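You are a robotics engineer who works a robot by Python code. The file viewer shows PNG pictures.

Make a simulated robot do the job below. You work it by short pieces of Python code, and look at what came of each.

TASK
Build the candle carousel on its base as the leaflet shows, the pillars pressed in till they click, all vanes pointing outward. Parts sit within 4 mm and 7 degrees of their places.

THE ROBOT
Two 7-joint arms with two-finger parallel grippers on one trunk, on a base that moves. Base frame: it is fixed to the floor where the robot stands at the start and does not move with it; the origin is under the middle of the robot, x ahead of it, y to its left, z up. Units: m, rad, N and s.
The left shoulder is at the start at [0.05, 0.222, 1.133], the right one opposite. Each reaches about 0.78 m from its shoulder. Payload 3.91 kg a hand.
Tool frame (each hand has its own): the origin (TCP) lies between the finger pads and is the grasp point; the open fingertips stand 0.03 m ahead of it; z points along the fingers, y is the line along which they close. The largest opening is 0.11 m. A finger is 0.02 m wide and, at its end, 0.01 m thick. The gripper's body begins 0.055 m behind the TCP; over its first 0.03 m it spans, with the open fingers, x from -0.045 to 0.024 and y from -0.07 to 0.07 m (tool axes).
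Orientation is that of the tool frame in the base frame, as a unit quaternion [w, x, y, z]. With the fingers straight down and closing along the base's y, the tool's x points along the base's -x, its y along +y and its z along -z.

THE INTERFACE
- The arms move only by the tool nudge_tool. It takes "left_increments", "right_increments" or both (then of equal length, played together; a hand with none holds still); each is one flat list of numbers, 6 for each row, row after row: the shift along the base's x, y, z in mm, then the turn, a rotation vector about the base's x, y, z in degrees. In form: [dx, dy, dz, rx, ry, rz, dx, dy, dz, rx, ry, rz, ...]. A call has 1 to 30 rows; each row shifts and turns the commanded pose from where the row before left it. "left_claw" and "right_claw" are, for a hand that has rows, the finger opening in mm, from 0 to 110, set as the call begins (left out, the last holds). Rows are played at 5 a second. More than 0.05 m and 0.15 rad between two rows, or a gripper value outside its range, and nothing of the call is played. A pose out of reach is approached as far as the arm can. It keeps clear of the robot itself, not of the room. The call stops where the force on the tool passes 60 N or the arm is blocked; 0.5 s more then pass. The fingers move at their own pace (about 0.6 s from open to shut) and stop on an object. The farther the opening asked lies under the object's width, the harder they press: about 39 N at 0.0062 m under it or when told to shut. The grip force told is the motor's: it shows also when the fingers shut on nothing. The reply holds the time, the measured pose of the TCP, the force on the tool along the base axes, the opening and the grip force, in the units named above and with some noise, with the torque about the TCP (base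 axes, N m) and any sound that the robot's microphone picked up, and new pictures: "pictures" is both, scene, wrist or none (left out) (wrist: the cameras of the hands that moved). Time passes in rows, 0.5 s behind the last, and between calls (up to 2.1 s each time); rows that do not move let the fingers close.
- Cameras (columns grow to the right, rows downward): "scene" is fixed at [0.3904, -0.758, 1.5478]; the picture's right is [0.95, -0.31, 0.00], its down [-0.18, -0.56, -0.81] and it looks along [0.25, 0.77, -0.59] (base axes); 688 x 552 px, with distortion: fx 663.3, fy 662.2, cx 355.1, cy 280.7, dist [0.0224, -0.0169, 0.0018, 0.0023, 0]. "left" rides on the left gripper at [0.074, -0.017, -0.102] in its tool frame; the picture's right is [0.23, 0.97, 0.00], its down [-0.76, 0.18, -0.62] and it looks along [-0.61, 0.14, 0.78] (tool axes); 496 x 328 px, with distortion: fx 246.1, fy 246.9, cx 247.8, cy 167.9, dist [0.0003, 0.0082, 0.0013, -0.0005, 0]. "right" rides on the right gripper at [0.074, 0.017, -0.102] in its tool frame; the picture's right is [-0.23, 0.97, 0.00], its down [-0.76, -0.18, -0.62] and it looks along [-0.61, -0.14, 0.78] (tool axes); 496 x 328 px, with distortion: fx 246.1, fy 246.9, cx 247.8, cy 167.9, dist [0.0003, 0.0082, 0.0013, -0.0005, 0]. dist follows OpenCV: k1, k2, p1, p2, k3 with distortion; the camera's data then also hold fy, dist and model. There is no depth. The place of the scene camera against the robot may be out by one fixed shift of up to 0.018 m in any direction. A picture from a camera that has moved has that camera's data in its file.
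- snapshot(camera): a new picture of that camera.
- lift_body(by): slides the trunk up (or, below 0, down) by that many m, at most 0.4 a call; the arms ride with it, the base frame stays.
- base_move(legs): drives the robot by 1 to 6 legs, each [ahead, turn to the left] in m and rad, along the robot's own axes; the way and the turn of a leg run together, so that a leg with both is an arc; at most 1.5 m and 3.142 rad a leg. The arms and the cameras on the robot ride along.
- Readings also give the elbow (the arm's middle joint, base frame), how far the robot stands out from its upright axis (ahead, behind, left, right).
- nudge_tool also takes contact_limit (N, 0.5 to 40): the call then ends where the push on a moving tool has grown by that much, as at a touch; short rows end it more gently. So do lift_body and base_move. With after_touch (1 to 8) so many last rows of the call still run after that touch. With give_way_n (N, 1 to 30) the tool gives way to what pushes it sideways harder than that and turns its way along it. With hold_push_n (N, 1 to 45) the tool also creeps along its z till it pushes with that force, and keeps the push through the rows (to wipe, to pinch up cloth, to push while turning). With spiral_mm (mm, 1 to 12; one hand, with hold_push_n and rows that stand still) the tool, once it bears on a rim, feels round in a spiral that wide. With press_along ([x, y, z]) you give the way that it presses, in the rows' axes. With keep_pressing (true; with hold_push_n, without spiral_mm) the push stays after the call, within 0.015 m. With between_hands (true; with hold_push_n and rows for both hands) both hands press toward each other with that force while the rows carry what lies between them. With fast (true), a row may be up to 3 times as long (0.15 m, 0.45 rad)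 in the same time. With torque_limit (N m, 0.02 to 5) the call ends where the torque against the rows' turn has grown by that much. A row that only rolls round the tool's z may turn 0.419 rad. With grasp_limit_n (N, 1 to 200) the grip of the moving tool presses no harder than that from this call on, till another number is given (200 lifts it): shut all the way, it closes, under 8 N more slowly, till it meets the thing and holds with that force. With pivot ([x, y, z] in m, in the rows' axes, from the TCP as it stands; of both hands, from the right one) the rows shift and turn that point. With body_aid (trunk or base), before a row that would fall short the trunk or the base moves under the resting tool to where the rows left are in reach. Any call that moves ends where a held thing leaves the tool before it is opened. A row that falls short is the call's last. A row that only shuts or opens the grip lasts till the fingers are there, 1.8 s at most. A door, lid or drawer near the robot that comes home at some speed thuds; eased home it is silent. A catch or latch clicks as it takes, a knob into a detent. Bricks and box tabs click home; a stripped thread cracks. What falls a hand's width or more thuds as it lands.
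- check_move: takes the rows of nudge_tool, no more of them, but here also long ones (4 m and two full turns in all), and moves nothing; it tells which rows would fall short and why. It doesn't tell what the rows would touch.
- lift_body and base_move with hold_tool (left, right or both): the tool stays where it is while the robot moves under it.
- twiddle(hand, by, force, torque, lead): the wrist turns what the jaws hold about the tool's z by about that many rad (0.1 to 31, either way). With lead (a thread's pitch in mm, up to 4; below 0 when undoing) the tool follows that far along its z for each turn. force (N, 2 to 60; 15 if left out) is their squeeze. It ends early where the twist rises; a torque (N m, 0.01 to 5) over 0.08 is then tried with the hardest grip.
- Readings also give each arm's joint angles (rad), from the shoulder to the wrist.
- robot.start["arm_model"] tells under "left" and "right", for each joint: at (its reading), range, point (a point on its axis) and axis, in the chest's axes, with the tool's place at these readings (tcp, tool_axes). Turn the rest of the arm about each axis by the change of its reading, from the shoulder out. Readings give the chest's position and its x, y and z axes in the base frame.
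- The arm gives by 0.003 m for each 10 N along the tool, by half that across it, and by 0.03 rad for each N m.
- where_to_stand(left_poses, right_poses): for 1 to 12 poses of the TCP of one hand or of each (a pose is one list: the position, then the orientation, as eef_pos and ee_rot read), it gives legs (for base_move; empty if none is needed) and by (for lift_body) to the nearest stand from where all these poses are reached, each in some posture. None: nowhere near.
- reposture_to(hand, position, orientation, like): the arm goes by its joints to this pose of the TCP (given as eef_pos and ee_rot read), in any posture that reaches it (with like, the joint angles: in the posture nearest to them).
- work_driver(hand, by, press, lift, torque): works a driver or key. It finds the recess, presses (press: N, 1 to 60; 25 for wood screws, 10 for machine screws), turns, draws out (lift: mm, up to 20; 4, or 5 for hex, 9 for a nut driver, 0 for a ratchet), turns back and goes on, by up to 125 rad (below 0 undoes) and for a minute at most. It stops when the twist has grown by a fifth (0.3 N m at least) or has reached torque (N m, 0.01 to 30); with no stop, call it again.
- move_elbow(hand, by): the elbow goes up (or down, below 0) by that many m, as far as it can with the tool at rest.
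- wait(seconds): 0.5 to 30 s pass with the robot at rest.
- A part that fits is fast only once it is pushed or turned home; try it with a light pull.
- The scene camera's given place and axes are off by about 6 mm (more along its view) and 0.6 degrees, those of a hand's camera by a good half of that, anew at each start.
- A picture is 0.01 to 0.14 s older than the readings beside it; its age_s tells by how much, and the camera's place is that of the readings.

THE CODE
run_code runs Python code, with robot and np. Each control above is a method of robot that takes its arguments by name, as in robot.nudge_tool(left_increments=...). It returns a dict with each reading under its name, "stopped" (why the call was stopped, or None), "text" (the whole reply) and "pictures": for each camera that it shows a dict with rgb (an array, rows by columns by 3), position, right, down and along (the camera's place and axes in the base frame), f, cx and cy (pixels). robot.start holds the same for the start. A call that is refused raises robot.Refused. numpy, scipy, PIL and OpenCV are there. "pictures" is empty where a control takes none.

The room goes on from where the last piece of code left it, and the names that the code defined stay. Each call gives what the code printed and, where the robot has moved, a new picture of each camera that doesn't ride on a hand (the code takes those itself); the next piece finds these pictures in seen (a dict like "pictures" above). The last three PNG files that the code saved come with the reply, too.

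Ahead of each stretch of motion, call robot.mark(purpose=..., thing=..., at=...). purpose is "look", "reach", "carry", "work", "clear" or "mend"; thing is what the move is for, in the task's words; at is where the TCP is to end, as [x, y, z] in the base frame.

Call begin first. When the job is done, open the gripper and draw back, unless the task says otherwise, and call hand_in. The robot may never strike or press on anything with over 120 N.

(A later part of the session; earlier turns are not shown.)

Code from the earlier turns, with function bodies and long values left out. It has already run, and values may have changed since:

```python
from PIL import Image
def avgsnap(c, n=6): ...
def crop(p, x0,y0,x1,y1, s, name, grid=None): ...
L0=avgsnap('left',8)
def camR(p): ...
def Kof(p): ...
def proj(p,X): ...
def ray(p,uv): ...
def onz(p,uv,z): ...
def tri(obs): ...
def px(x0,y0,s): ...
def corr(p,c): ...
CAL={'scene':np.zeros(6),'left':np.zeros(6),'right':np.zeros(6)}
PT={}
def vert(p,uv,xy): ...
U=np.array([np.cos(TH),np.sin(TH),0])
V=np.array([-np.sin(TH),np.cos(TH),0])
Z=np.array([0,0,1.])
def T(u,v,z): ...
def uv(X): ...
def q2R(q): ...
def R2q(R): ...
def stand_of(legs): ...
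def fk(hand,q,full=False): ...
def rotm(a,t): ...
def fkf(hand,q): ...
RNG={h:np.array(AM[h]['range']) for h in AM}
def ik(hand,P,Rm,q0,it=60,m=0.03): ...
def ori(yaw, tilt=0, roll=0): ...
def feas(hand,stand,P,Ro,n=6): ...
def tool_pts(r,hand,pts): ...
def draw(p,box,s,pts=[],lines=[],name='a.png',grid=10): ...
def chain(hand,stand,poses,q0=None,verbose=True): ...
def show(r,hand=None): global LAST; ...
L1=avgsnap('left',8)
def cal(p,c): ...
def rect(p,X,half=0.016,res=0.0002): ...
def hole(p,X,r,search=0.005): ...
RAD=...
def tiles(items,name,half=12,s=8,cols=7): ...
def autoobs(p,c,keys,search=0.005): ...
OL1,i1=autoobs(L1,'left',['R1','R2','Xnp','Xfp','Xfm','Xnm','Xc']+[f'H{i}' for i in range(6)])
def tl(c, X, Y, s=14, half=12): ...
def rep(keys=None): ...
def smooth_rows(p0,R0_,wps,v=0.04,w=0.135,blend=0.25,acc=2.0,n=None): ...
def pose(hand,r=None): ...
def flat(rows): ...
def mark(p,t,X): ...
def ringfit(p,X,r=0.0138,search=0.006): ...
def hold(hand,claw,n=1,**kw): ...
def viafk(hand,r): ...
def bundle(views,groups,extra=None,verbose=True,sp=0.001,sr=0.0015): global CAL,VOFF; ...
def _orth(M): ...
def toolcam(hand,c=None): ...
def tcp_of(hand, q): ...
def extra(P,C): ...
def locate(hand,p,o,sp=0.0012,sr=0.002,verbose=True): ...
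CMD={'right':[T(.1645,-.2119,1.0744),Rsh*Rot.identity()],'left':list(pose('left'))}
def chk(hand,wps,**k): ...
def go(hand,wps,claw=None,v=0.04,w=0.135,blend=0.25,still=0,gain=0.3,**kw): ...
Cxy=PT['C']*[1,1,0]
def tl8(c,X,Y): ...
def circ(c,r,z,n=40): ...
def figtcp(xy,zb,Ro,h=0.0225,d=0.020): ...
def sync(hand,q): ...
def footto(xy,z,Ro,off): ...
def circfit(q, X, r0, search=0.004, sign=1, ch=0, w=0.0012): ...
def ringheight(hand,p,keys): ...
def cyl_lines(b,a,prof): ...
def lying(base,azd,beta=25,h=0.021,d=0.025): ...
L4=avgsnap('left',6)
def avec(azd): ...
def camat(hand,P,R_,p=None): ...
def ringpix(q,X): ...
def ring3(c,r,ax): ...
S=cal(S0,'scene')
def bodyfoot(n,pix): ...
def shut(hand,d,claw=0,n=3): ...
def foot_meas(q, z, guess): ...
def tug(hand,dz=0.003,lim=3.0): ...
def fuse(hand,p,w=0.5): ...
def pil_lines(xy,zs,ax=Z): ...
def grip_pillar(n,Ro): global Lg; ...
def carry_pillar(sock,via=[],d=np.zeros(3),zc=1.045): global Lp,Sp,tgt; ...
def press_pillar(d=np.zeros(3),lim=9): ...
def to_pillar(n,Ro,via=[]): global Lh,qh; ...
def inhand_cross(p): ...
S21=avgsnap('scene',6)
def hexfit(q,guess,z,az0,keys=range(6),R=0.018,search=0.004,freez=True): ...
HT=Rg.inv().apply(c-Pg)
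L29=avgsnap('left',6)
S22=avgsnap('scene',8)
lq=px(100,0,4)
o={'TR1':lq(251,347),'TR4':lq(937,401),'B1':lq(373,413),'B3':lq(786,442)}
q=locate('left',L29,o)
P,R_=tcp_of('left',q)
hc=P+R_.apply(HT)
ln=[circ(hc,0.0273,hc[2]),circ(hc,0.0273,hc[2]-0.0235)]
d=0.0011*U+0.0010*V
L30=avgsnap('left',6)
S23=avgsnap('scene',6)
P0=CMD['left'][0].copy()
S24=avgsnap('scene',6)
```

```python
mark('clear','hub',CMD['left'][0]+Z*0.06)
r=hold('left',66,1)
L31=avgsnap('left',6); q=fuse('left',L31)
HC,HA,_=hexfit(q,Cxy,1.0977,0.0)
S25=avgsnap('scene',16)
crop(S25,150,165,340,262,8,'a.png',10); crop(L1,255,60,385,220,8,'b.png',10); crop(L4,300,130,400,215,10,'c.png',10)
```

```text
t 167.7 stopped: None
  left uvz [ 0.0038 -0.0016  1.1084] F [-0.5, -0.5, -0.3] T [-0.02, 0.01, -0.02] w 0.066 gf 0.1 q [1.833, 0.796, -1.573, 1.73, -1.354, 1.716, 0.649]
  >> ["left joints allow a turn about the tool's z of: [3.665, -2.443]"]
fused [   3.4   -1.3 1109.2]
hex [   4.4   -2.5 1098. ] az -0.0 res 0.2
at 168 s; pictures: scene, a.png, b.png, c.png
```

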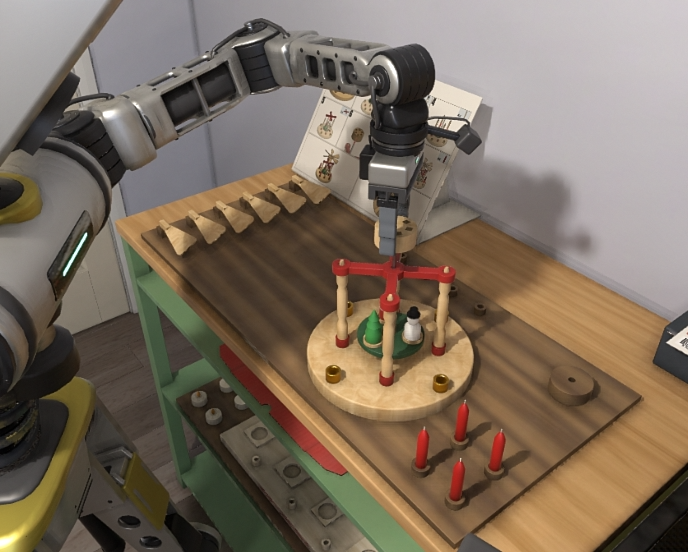

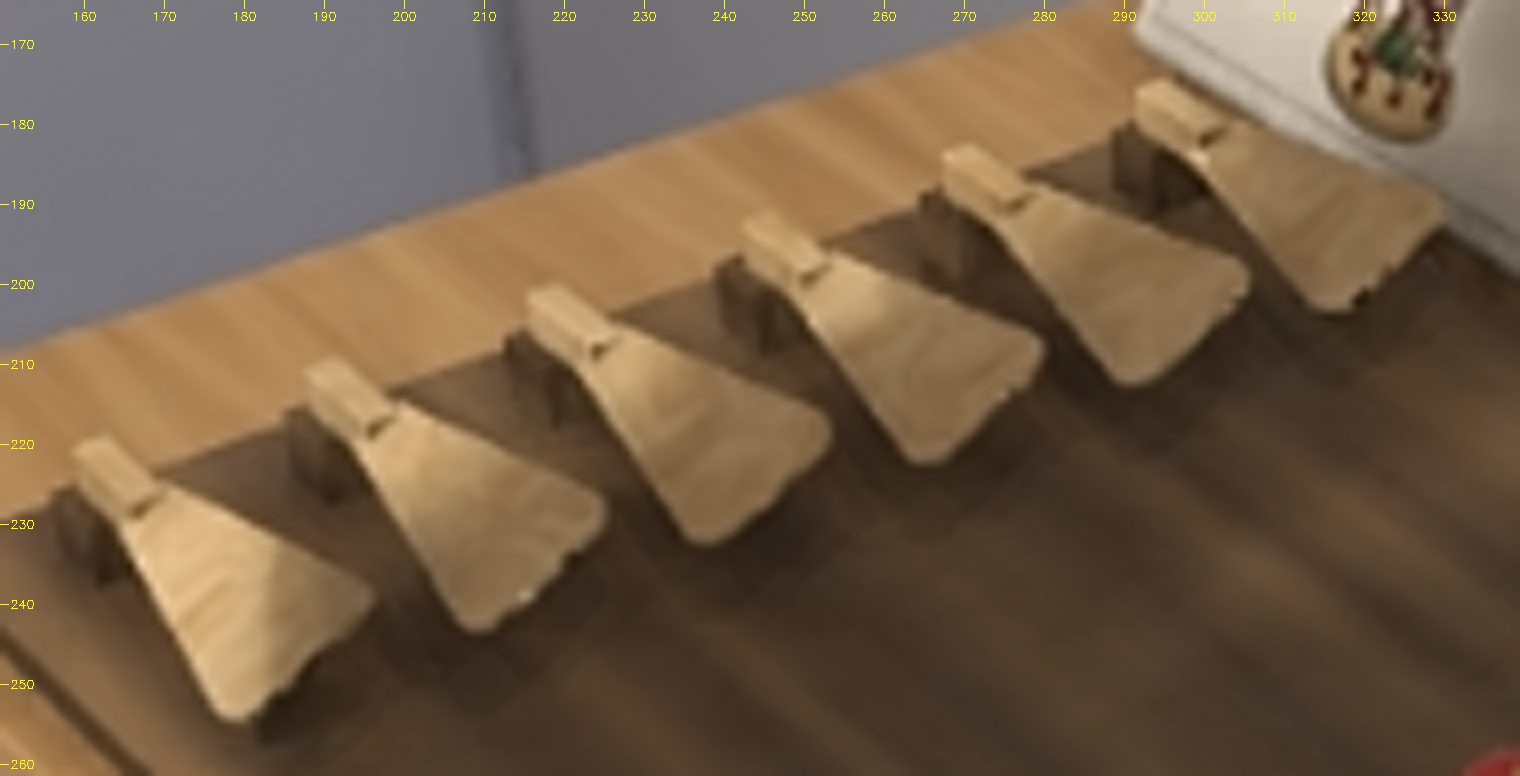

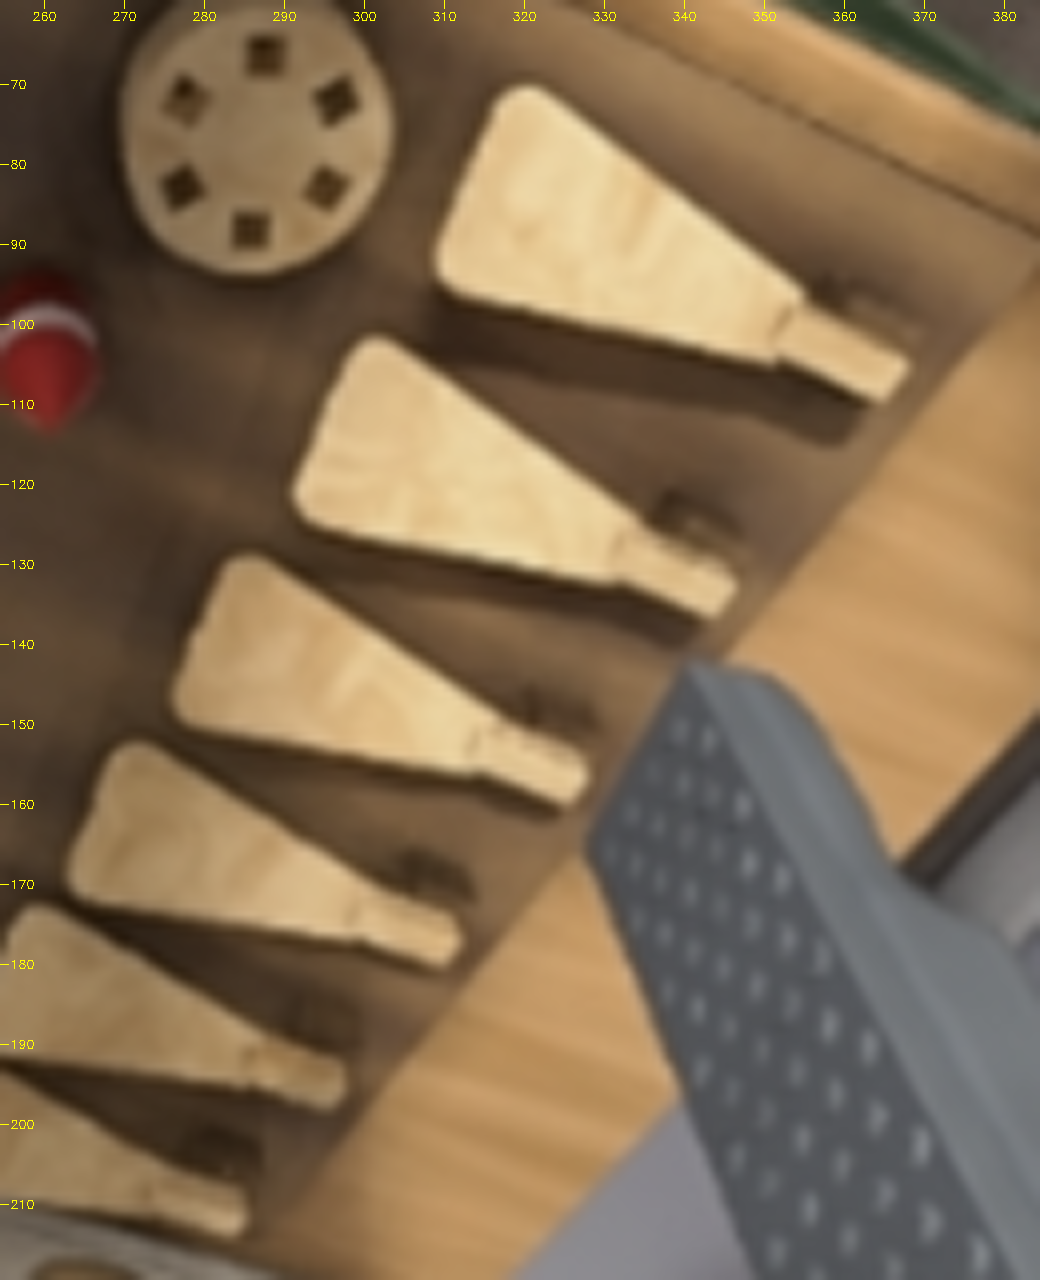

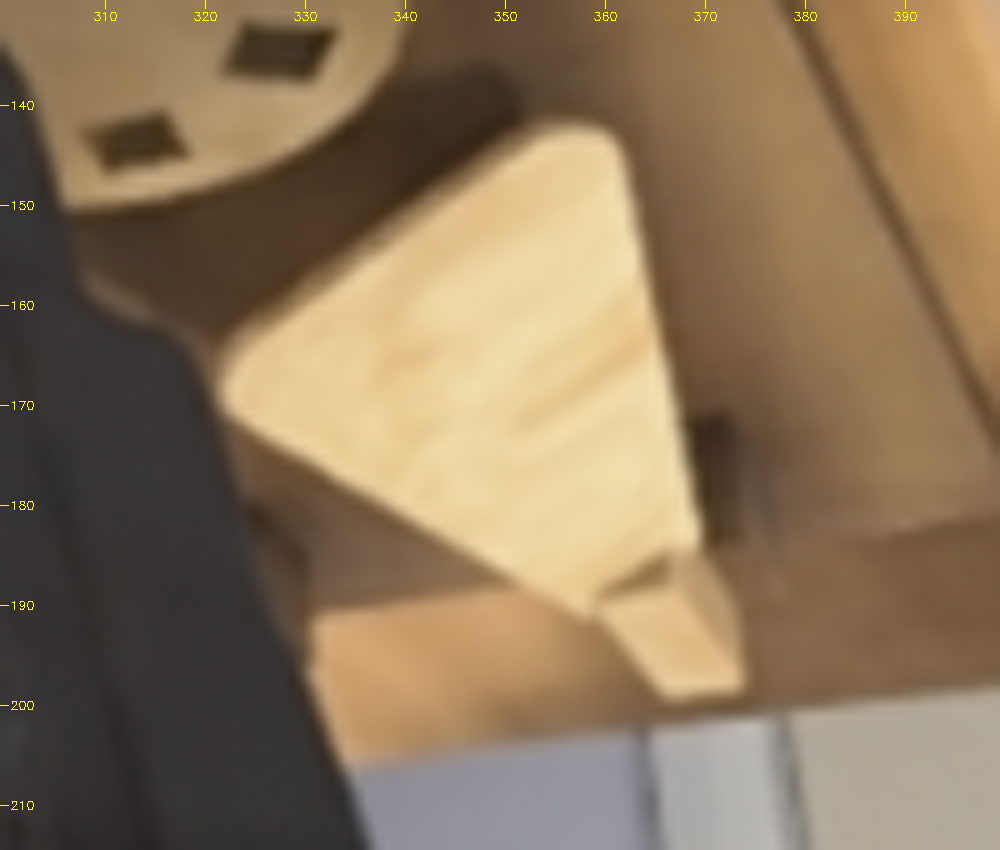

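```python
print({k:np.round(uv(v)*1000,1).tolist() for k,v in PT.items()})
print(RAD)
```

```text
{'B1': [3.2, 104.3, 899.9], 'B2': [110.7, -2.1, 899.8], 'B3': [-102.4, -2.9, 899.8], 'B4': [4.2, -109.1, 899.8], 'C': [3.8, -2.4, 903.8], 'H0': [-111.4, 398.9, 884.8], 'H1': [-94.7, 406.3, 884.8], 'H2': [-79.9, 395.5, 884.7], 'H3': [-81.9, 377.3, 884.7], 'H4': [-98.8, 369.9, 884.8], 'H5': [-113.5, 380.7, 884.8], 'R1': [54.1, 48.5, 897.1], 'R2': [-47.6, 47.9, 897.2], 'R3': [54.5, -53.1, 897.2], 'R4': [-46.9, -53.7, 897.1], 'Xc': [31.0, 275.1, 872.8], 'Xfm': [82.1, 224.3, 872.7], 'Xfp': [81.4, 326.1, 872.6], 'Xnm': [-19.5, 223.8, 872.8], 'Xnp': [-20.3, 325.7, 872.7], 'santa': [-33.0, 367.0, 919.3], 'tree': [123.7, 321.8, 918.7], 'G1': [180.9, -182.4, 894.7], 'G2': [131.6, -211.7, 894.7], 'G3': [181.3, -240.0, 894.7], 'SL': [164.4, -211.6, 968.1], 'ST': [164.7, -211.8, 1064.9], 'snow': [58.3, -239.0, 912.5], 'G1b': [20.7, 25.0, 919.8], 'G3b': [19.7, -31.3, 917.0], 'G2b': [-28.6, -2.3, 920.1], 'P1': [197.0, 187.2, 995.5], 'P2': [197.7, 122.8, 994.9], 'P3': [197.7, 58.3, 994.9], 'P4': [197.8, -8.1, 994.3], 'TR1': [54.1, 48.5, 1037.8], 'TR2': [-47.6, 47.9, 1037.8], 'TR3': [54.5, -53.1, 1037.8], 'TR4': [-46.9, -53.7, 1037.8]}
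{'R1': 0.0045, 'R2': 0.0045, 'R3': 0.0045, 'R4': 0.0045, 'Xnp': 0.0037, 'Xfp': 0.0037, 'Xfm': 0.0037, 'Xnm': 0.0037, 'Xc': 0.0034, 'H0': 0.004, 'H1': 0.004, 'H2': 0.004, 'H3': 0.004, 'H4': 0.004, 'H5': 0.004, 'B1': 0.0065, 'B2': 0.0065, 'B3': 0.0065, 'B4': 0.0065}
at 168 s; pictures: none, as the robot has not moved
```

```python
S26=avgsnap('scene',8)
crop(S26,0,0,688,552,2,'a.png',50)
crop(L1,0,0,496,328,3,'b.png',50)
crop(L4,0,0,496,328,3,'c.png',50)
```

```text
at 168 s; pictures: a.png, b.png, c.png
```

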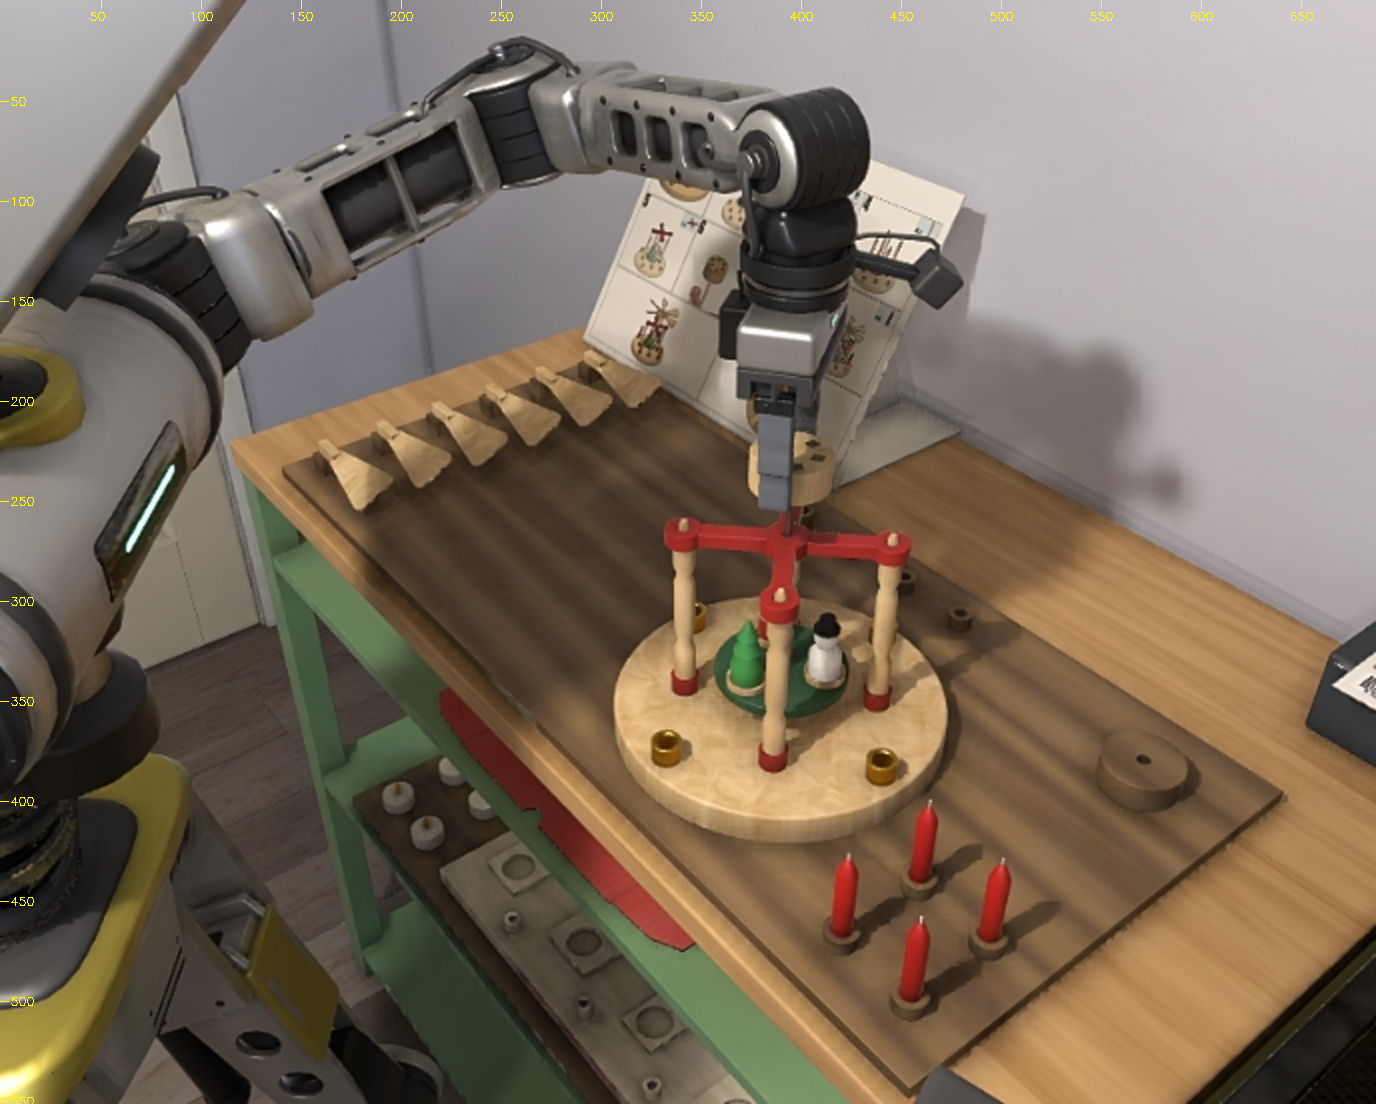

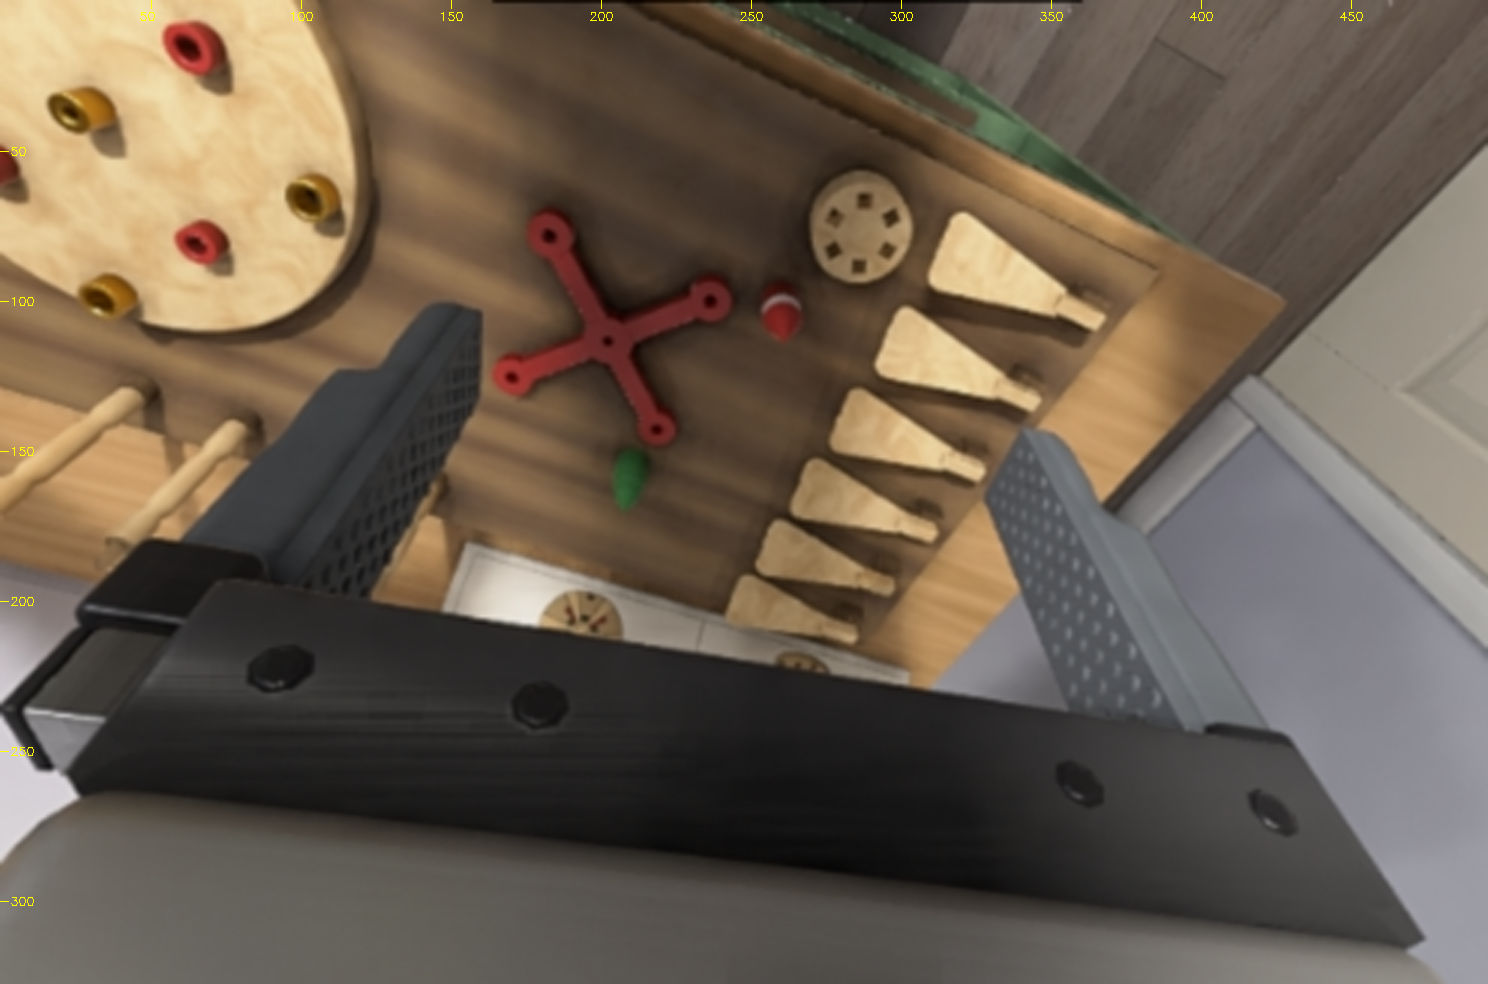

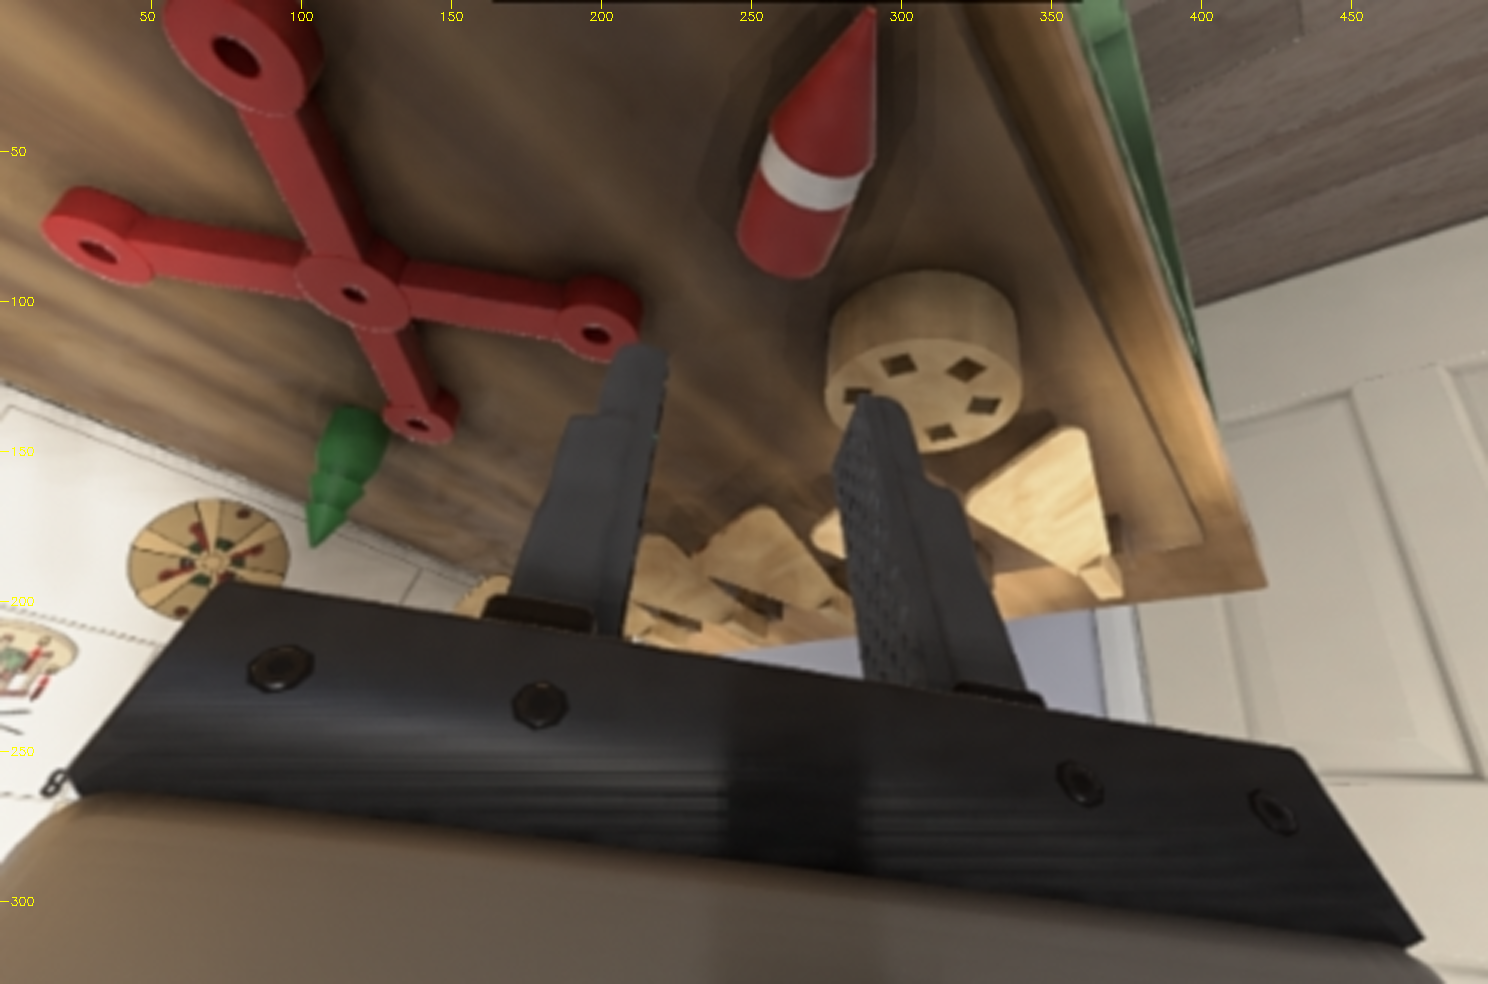

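```python
crop(S26,150,165,340,265,8,'a.png',10)
crop(L1,235,60,385,225,7,'b.png',10)
crop(L0,0,0,496,328,3,'c.png',50)
```

```text
at 168 s; pictures: a.png, b.png, c.png
```

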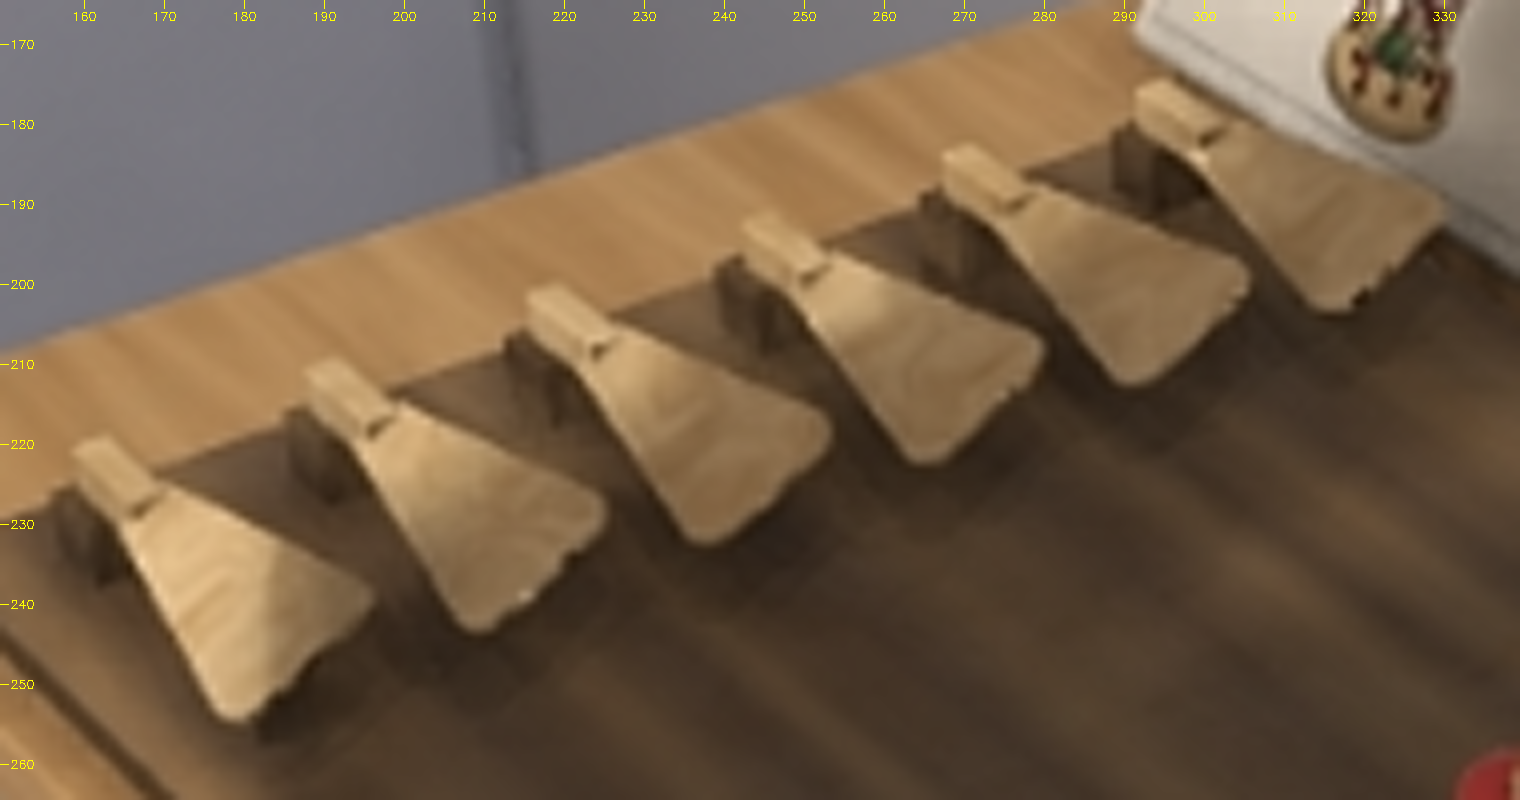

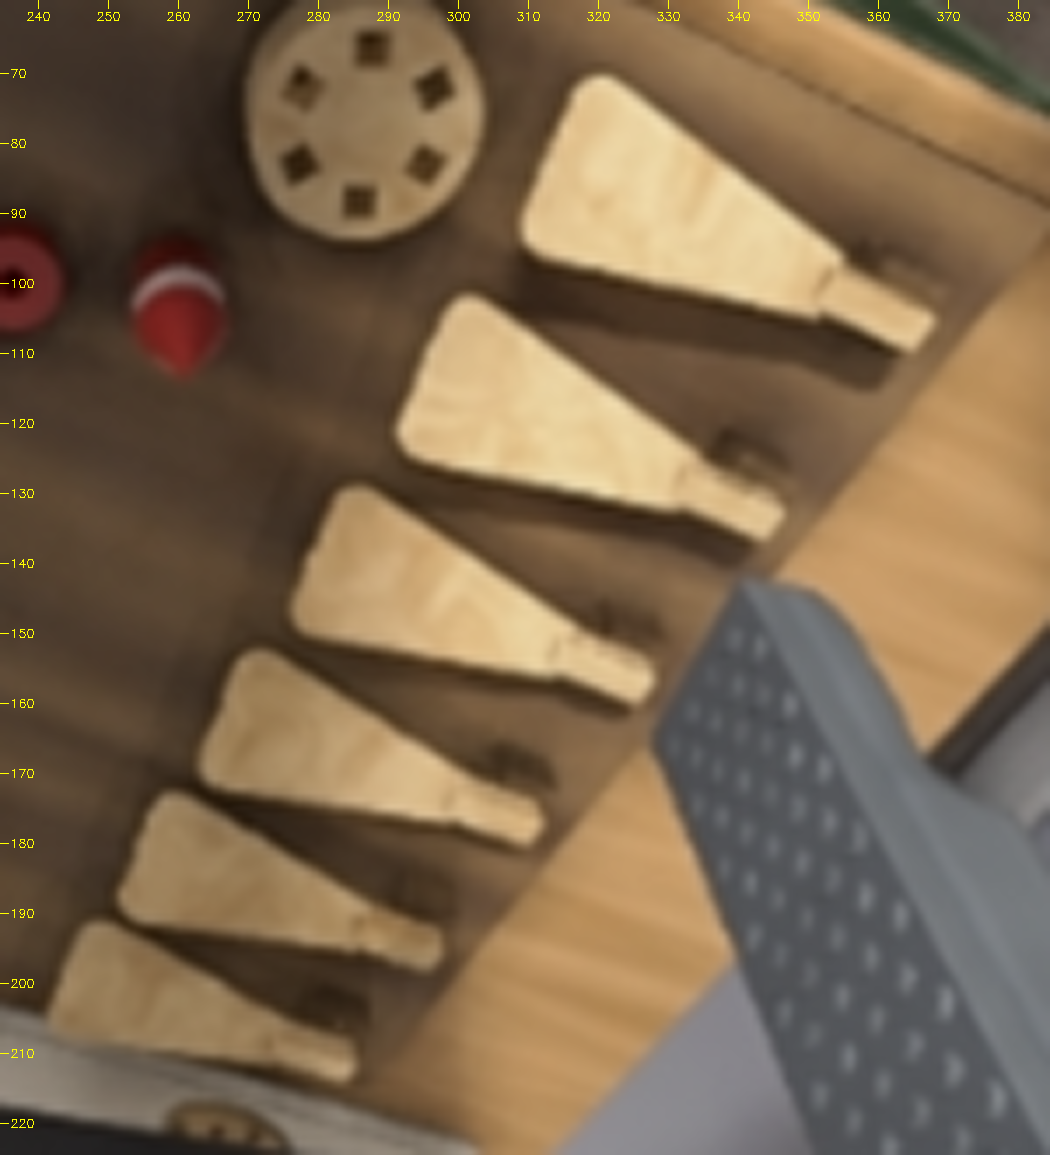

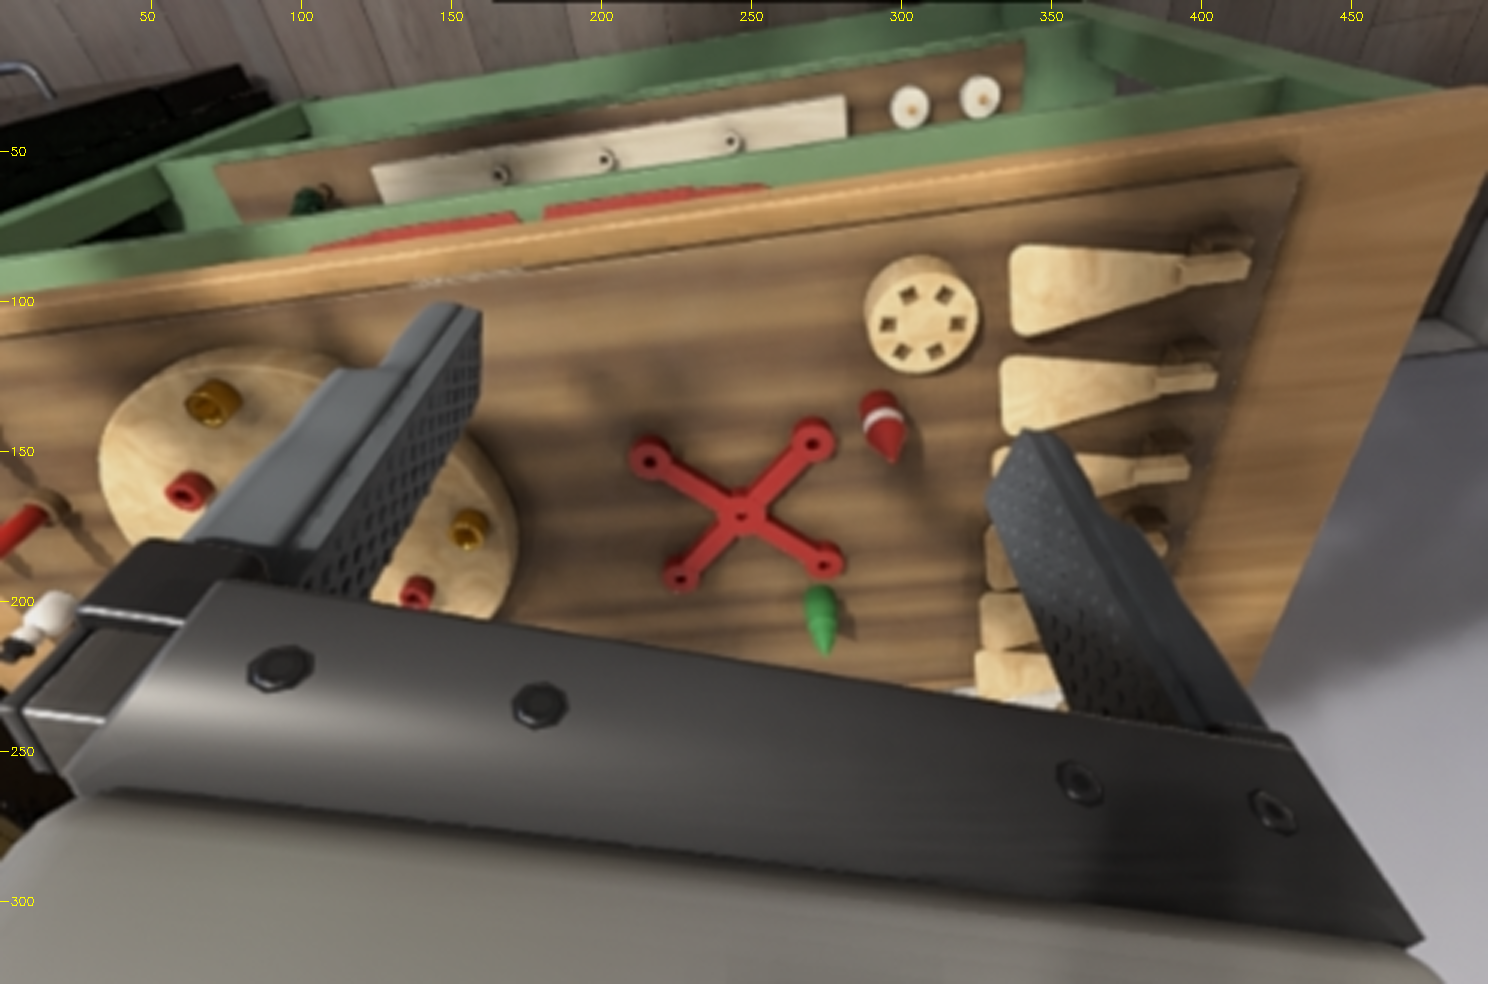

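```python
fs=px(150,165,8); fl=px(235,60,7)
Sq=cal(S26,'scene') if 'scene' in CAL else None
print(CAL.keys())
qL1=locate('left',L1,OL1,verbose=False)
sv_=[[(75,445),(108,436),(128,497),(160,485)],[(307,367),(338,358),(363,420),(393,409)],[(528,291),(557,283),(587,343),(615,333)],[(741,220),(770,212),(798,268),(827,259)],[(943,151),(972,143),(1002,200),(1031,191)],[(1136,87),(1166,79),(1197,133),(1225,124)]]
lv_=[[(936,320),(914,353)],[(785,512),(765,542)],[(656,680),(638,707)],[(545,823),(530,847)],[(443,947),(430,971)],[(357,1063),(347,1083)]]
for i in range(6):
    out=[]
    for j in range(2):
        X,res=tri([(S,fs(*sv_[i][j])),(qL1,fl(*lv_[i][j]))]); out.append(X); print(i,j,np.round(uv(X)*1e3,1),res)
    zt=np.mean([o[2] for o in out])
    print('   front',[np.round(uv(onz(S,fs(*sv_[i][j]),zt))*1e3,1) for j in (2,3)])
```

```text
dict_keys(['scene', 'left', 'right'])
0 0 [-113.8  542.5  894. ] [array([-0.4,  0. ]), array([-0.4,  0.3])]
0 1 [-104.1  544.9  891.9] [array([-0.2,  0. ]), array([-0.2,  0.2])]
   front [array([-113.1,  513.7,  893. ]), array([-104.7,  514.1,  893. ])]
1 0 [-52.4 542.8 893.7] [array([-0.4,  0.1]), array([-0.3,  0.3])]
1 1 [-42.3 545.  891.9] [array([-0.,  0.]), array([-0.,  0.])]
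   front [array([-52.2, 512.3, 892.8]), array([-43.9, 512.6, 892.8])]
2 0 [  9.7 544.  893.2] [array([-0.3,  0.1]), array([-0.2,  0.3])]
2 1 [ 19.8 545.9 891.8] [array([ 0.2, -0.1]), array([ 0.1, -0.1])]
   front [array([  9.6, 512.7, 892.5]), array([ 17.7, 512.8, 892.5])]
3 0 [ 71.9 545.4 891.9] [array([-0.5,  0.3]), array([-0.3,  0.5])]
3 1 [ 82.4 547.4 890.4] [array([-0.1,  0.1]), array([-0.1,  0.1])]
   front [array([ 72.4, 515.9, 891.1]), array([ 80.7, 515.5, 891.1])]
4 0 [132.3 543.6 892.9] [array([-0.5,  0.5]), array([-0.3,  0.6])]
4 1 [143.8 546.2 891.3] [array([-0.2,  0.2]), array([-0.1,  0.2])]
   front [array([132.6, 513.3, 892.1]), array([141.3, 512.9, 892.1])]
5 0 [196.1 546.5 890.9] [array([-0.3,  0.4]), array([-0.2,  0.4])]
5 1 [208.4 549.6 888.7] [array([-0.2,  0.2]), array([-0.1,  0.2])]
   front [array([196.6, 516.9, 889.8]), array([205.5, 516.6, 889.8])]
at 168 s; pictures: none, as the robot has not moved
```

```python
VU=[-109.0+61.8*i for i in range(6)]
P0=CMD['left'][0]; up_=P0+Z*0.055
def yawpath(pts,th0,th1):
    # waypoints with yaw spread evenly over the path
    pts=[np.array(p) for p in pts]; L_=np.r_[0,np.cumsum([np.linalg.norm(pts[i+1]-pts[i]) for i in range(len(pts)-1)])]
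    return [(pts[i],ori(th0+(th1-th0)*L_[i]/L_[-1],0,180)) for i in range(1,len(pts))]
for i in range(6):
    for th in (90,-90):
        Pg=T(VU[i]/1e3,0.526,0.915)
        wp=[(up_,None)]+yawpath([up_,(up_+Pg)/2*[1,1,0]+Z*1.12,Pg+Z*0.05],-53.5,th)+[(Pg,None)]
        print(i,th,end=' '); chk('left',wp)
print(RNG['left'])
```

```text
0 90 24 rows: every row is in reach
0 -90 20 rows: every row is in reach
1 90 24 rows: every row is in reach
1 -90 20 rows: every row is in reach
2 90 24 rows: every row is in reach
2 -90 19 rows: every row is in reach
3 90 24 rows: every row is in reach
3 -90 20 rows: every row is in reach
4 90 24 rows: every row is in reach
4 -90 20 rows: every row is in reach
5 90 24 rows: every row is in reach
5 -90 20 rows: every row is in reach
[[-1.1519  2.9671]
 [-0.4014  2.5656]
 [-2.5656  2.5656]
 [ 0.0349  2.5133]
 [-2.8623  2.8623]
 [-2.0071  2.0071]
 [-3.002   3.002 ]]
at 168 s; pictures: scene
```

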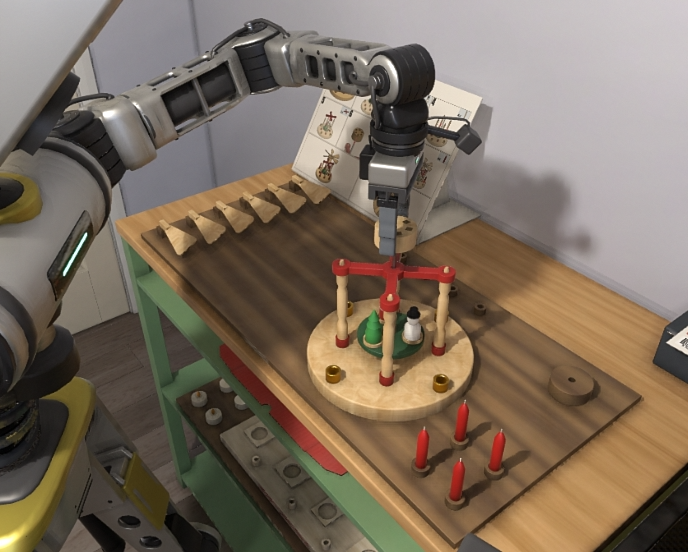

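```python
P0=CMD['left'][0]; up_=P0+Z*0.062
Pg=T(VU[0]/1e3,0.526,0.940)
wp=[(up_,None)]+yawpath([up_,T(-0.03,0.2,1.15),T(-0.095,0.47,1.01)],-53.5,88)+[(Pg,ori(90,0,180))]
if chk('left',wp):
    mark('reach','vane 1',Pg)
    r=go('left',wp)
    LV0=avgsnap('left',8); S27=avgsnap('scene',6)
    crop(LV0,0,0,496,328,3,'a.png',50)
    crop(S27,300,180,480,420,5,'b.png',20)
```

```text
25 rows: every row is in reach
t 173.1 stopped: None
  left uvz [-0.1101  0.5245  0.941 ] F [0.2, -1.1, 0.3] T [0.02, 0.03, 0.02] w 0.066 gf 0.1 q [1.475, 2.555, -1.792, 2.04, -1.623, 1.288, 1.688]
  >> ["left joints allow a turn about the tool's z of: [4.538, -1.222]"]
  off mm [-1.1 -1.5  1. ] deg [-0.07 -0.09  0.08]
at 173 s; pictures: scene, a.png, b.png
```

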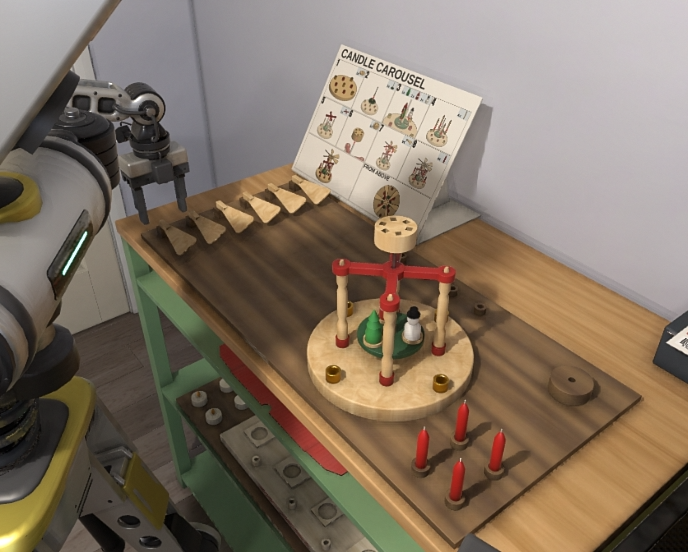

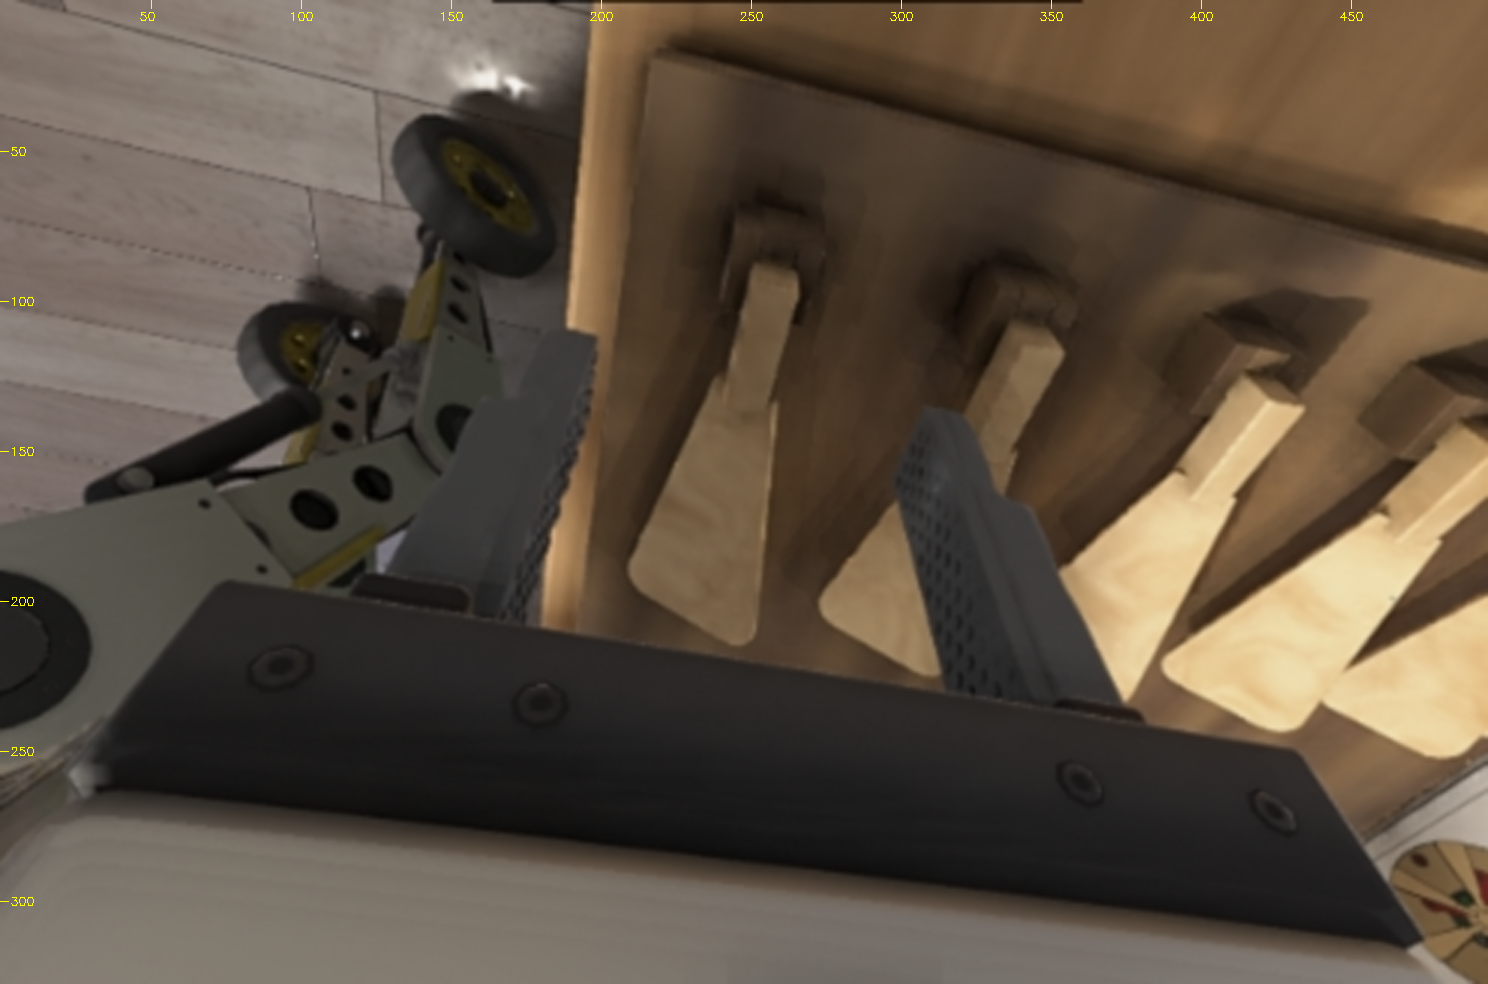

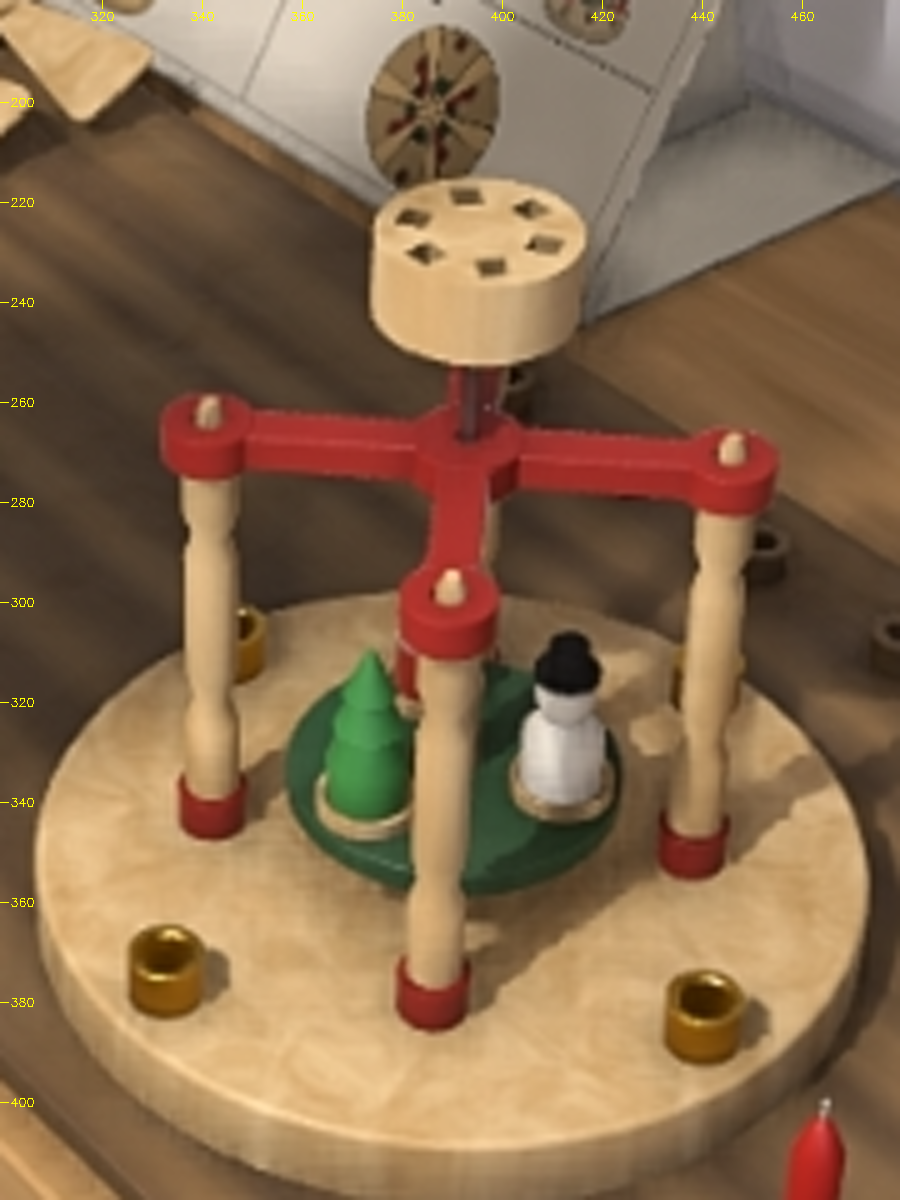

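```python
qv=fuse('left',LV0)
p=dict(LV0); p['rgb']=255*(np.clip(LV0['rgb'],0,255)/255)**0.7
crop(p,230,55,380,165,10,'a.png',10)
crop(p,375,90,496,195,10,'b.png',10)
hexfit(dict(S,rgb=S27['rgb']),HC,1.098,0)
```

```text
fused [-110.6  524.4  941.7]
hex [  -3.5  -10.2 1103.5] az -0.6 res 0.12
at 173 s; pictures: a.png, b.png
```

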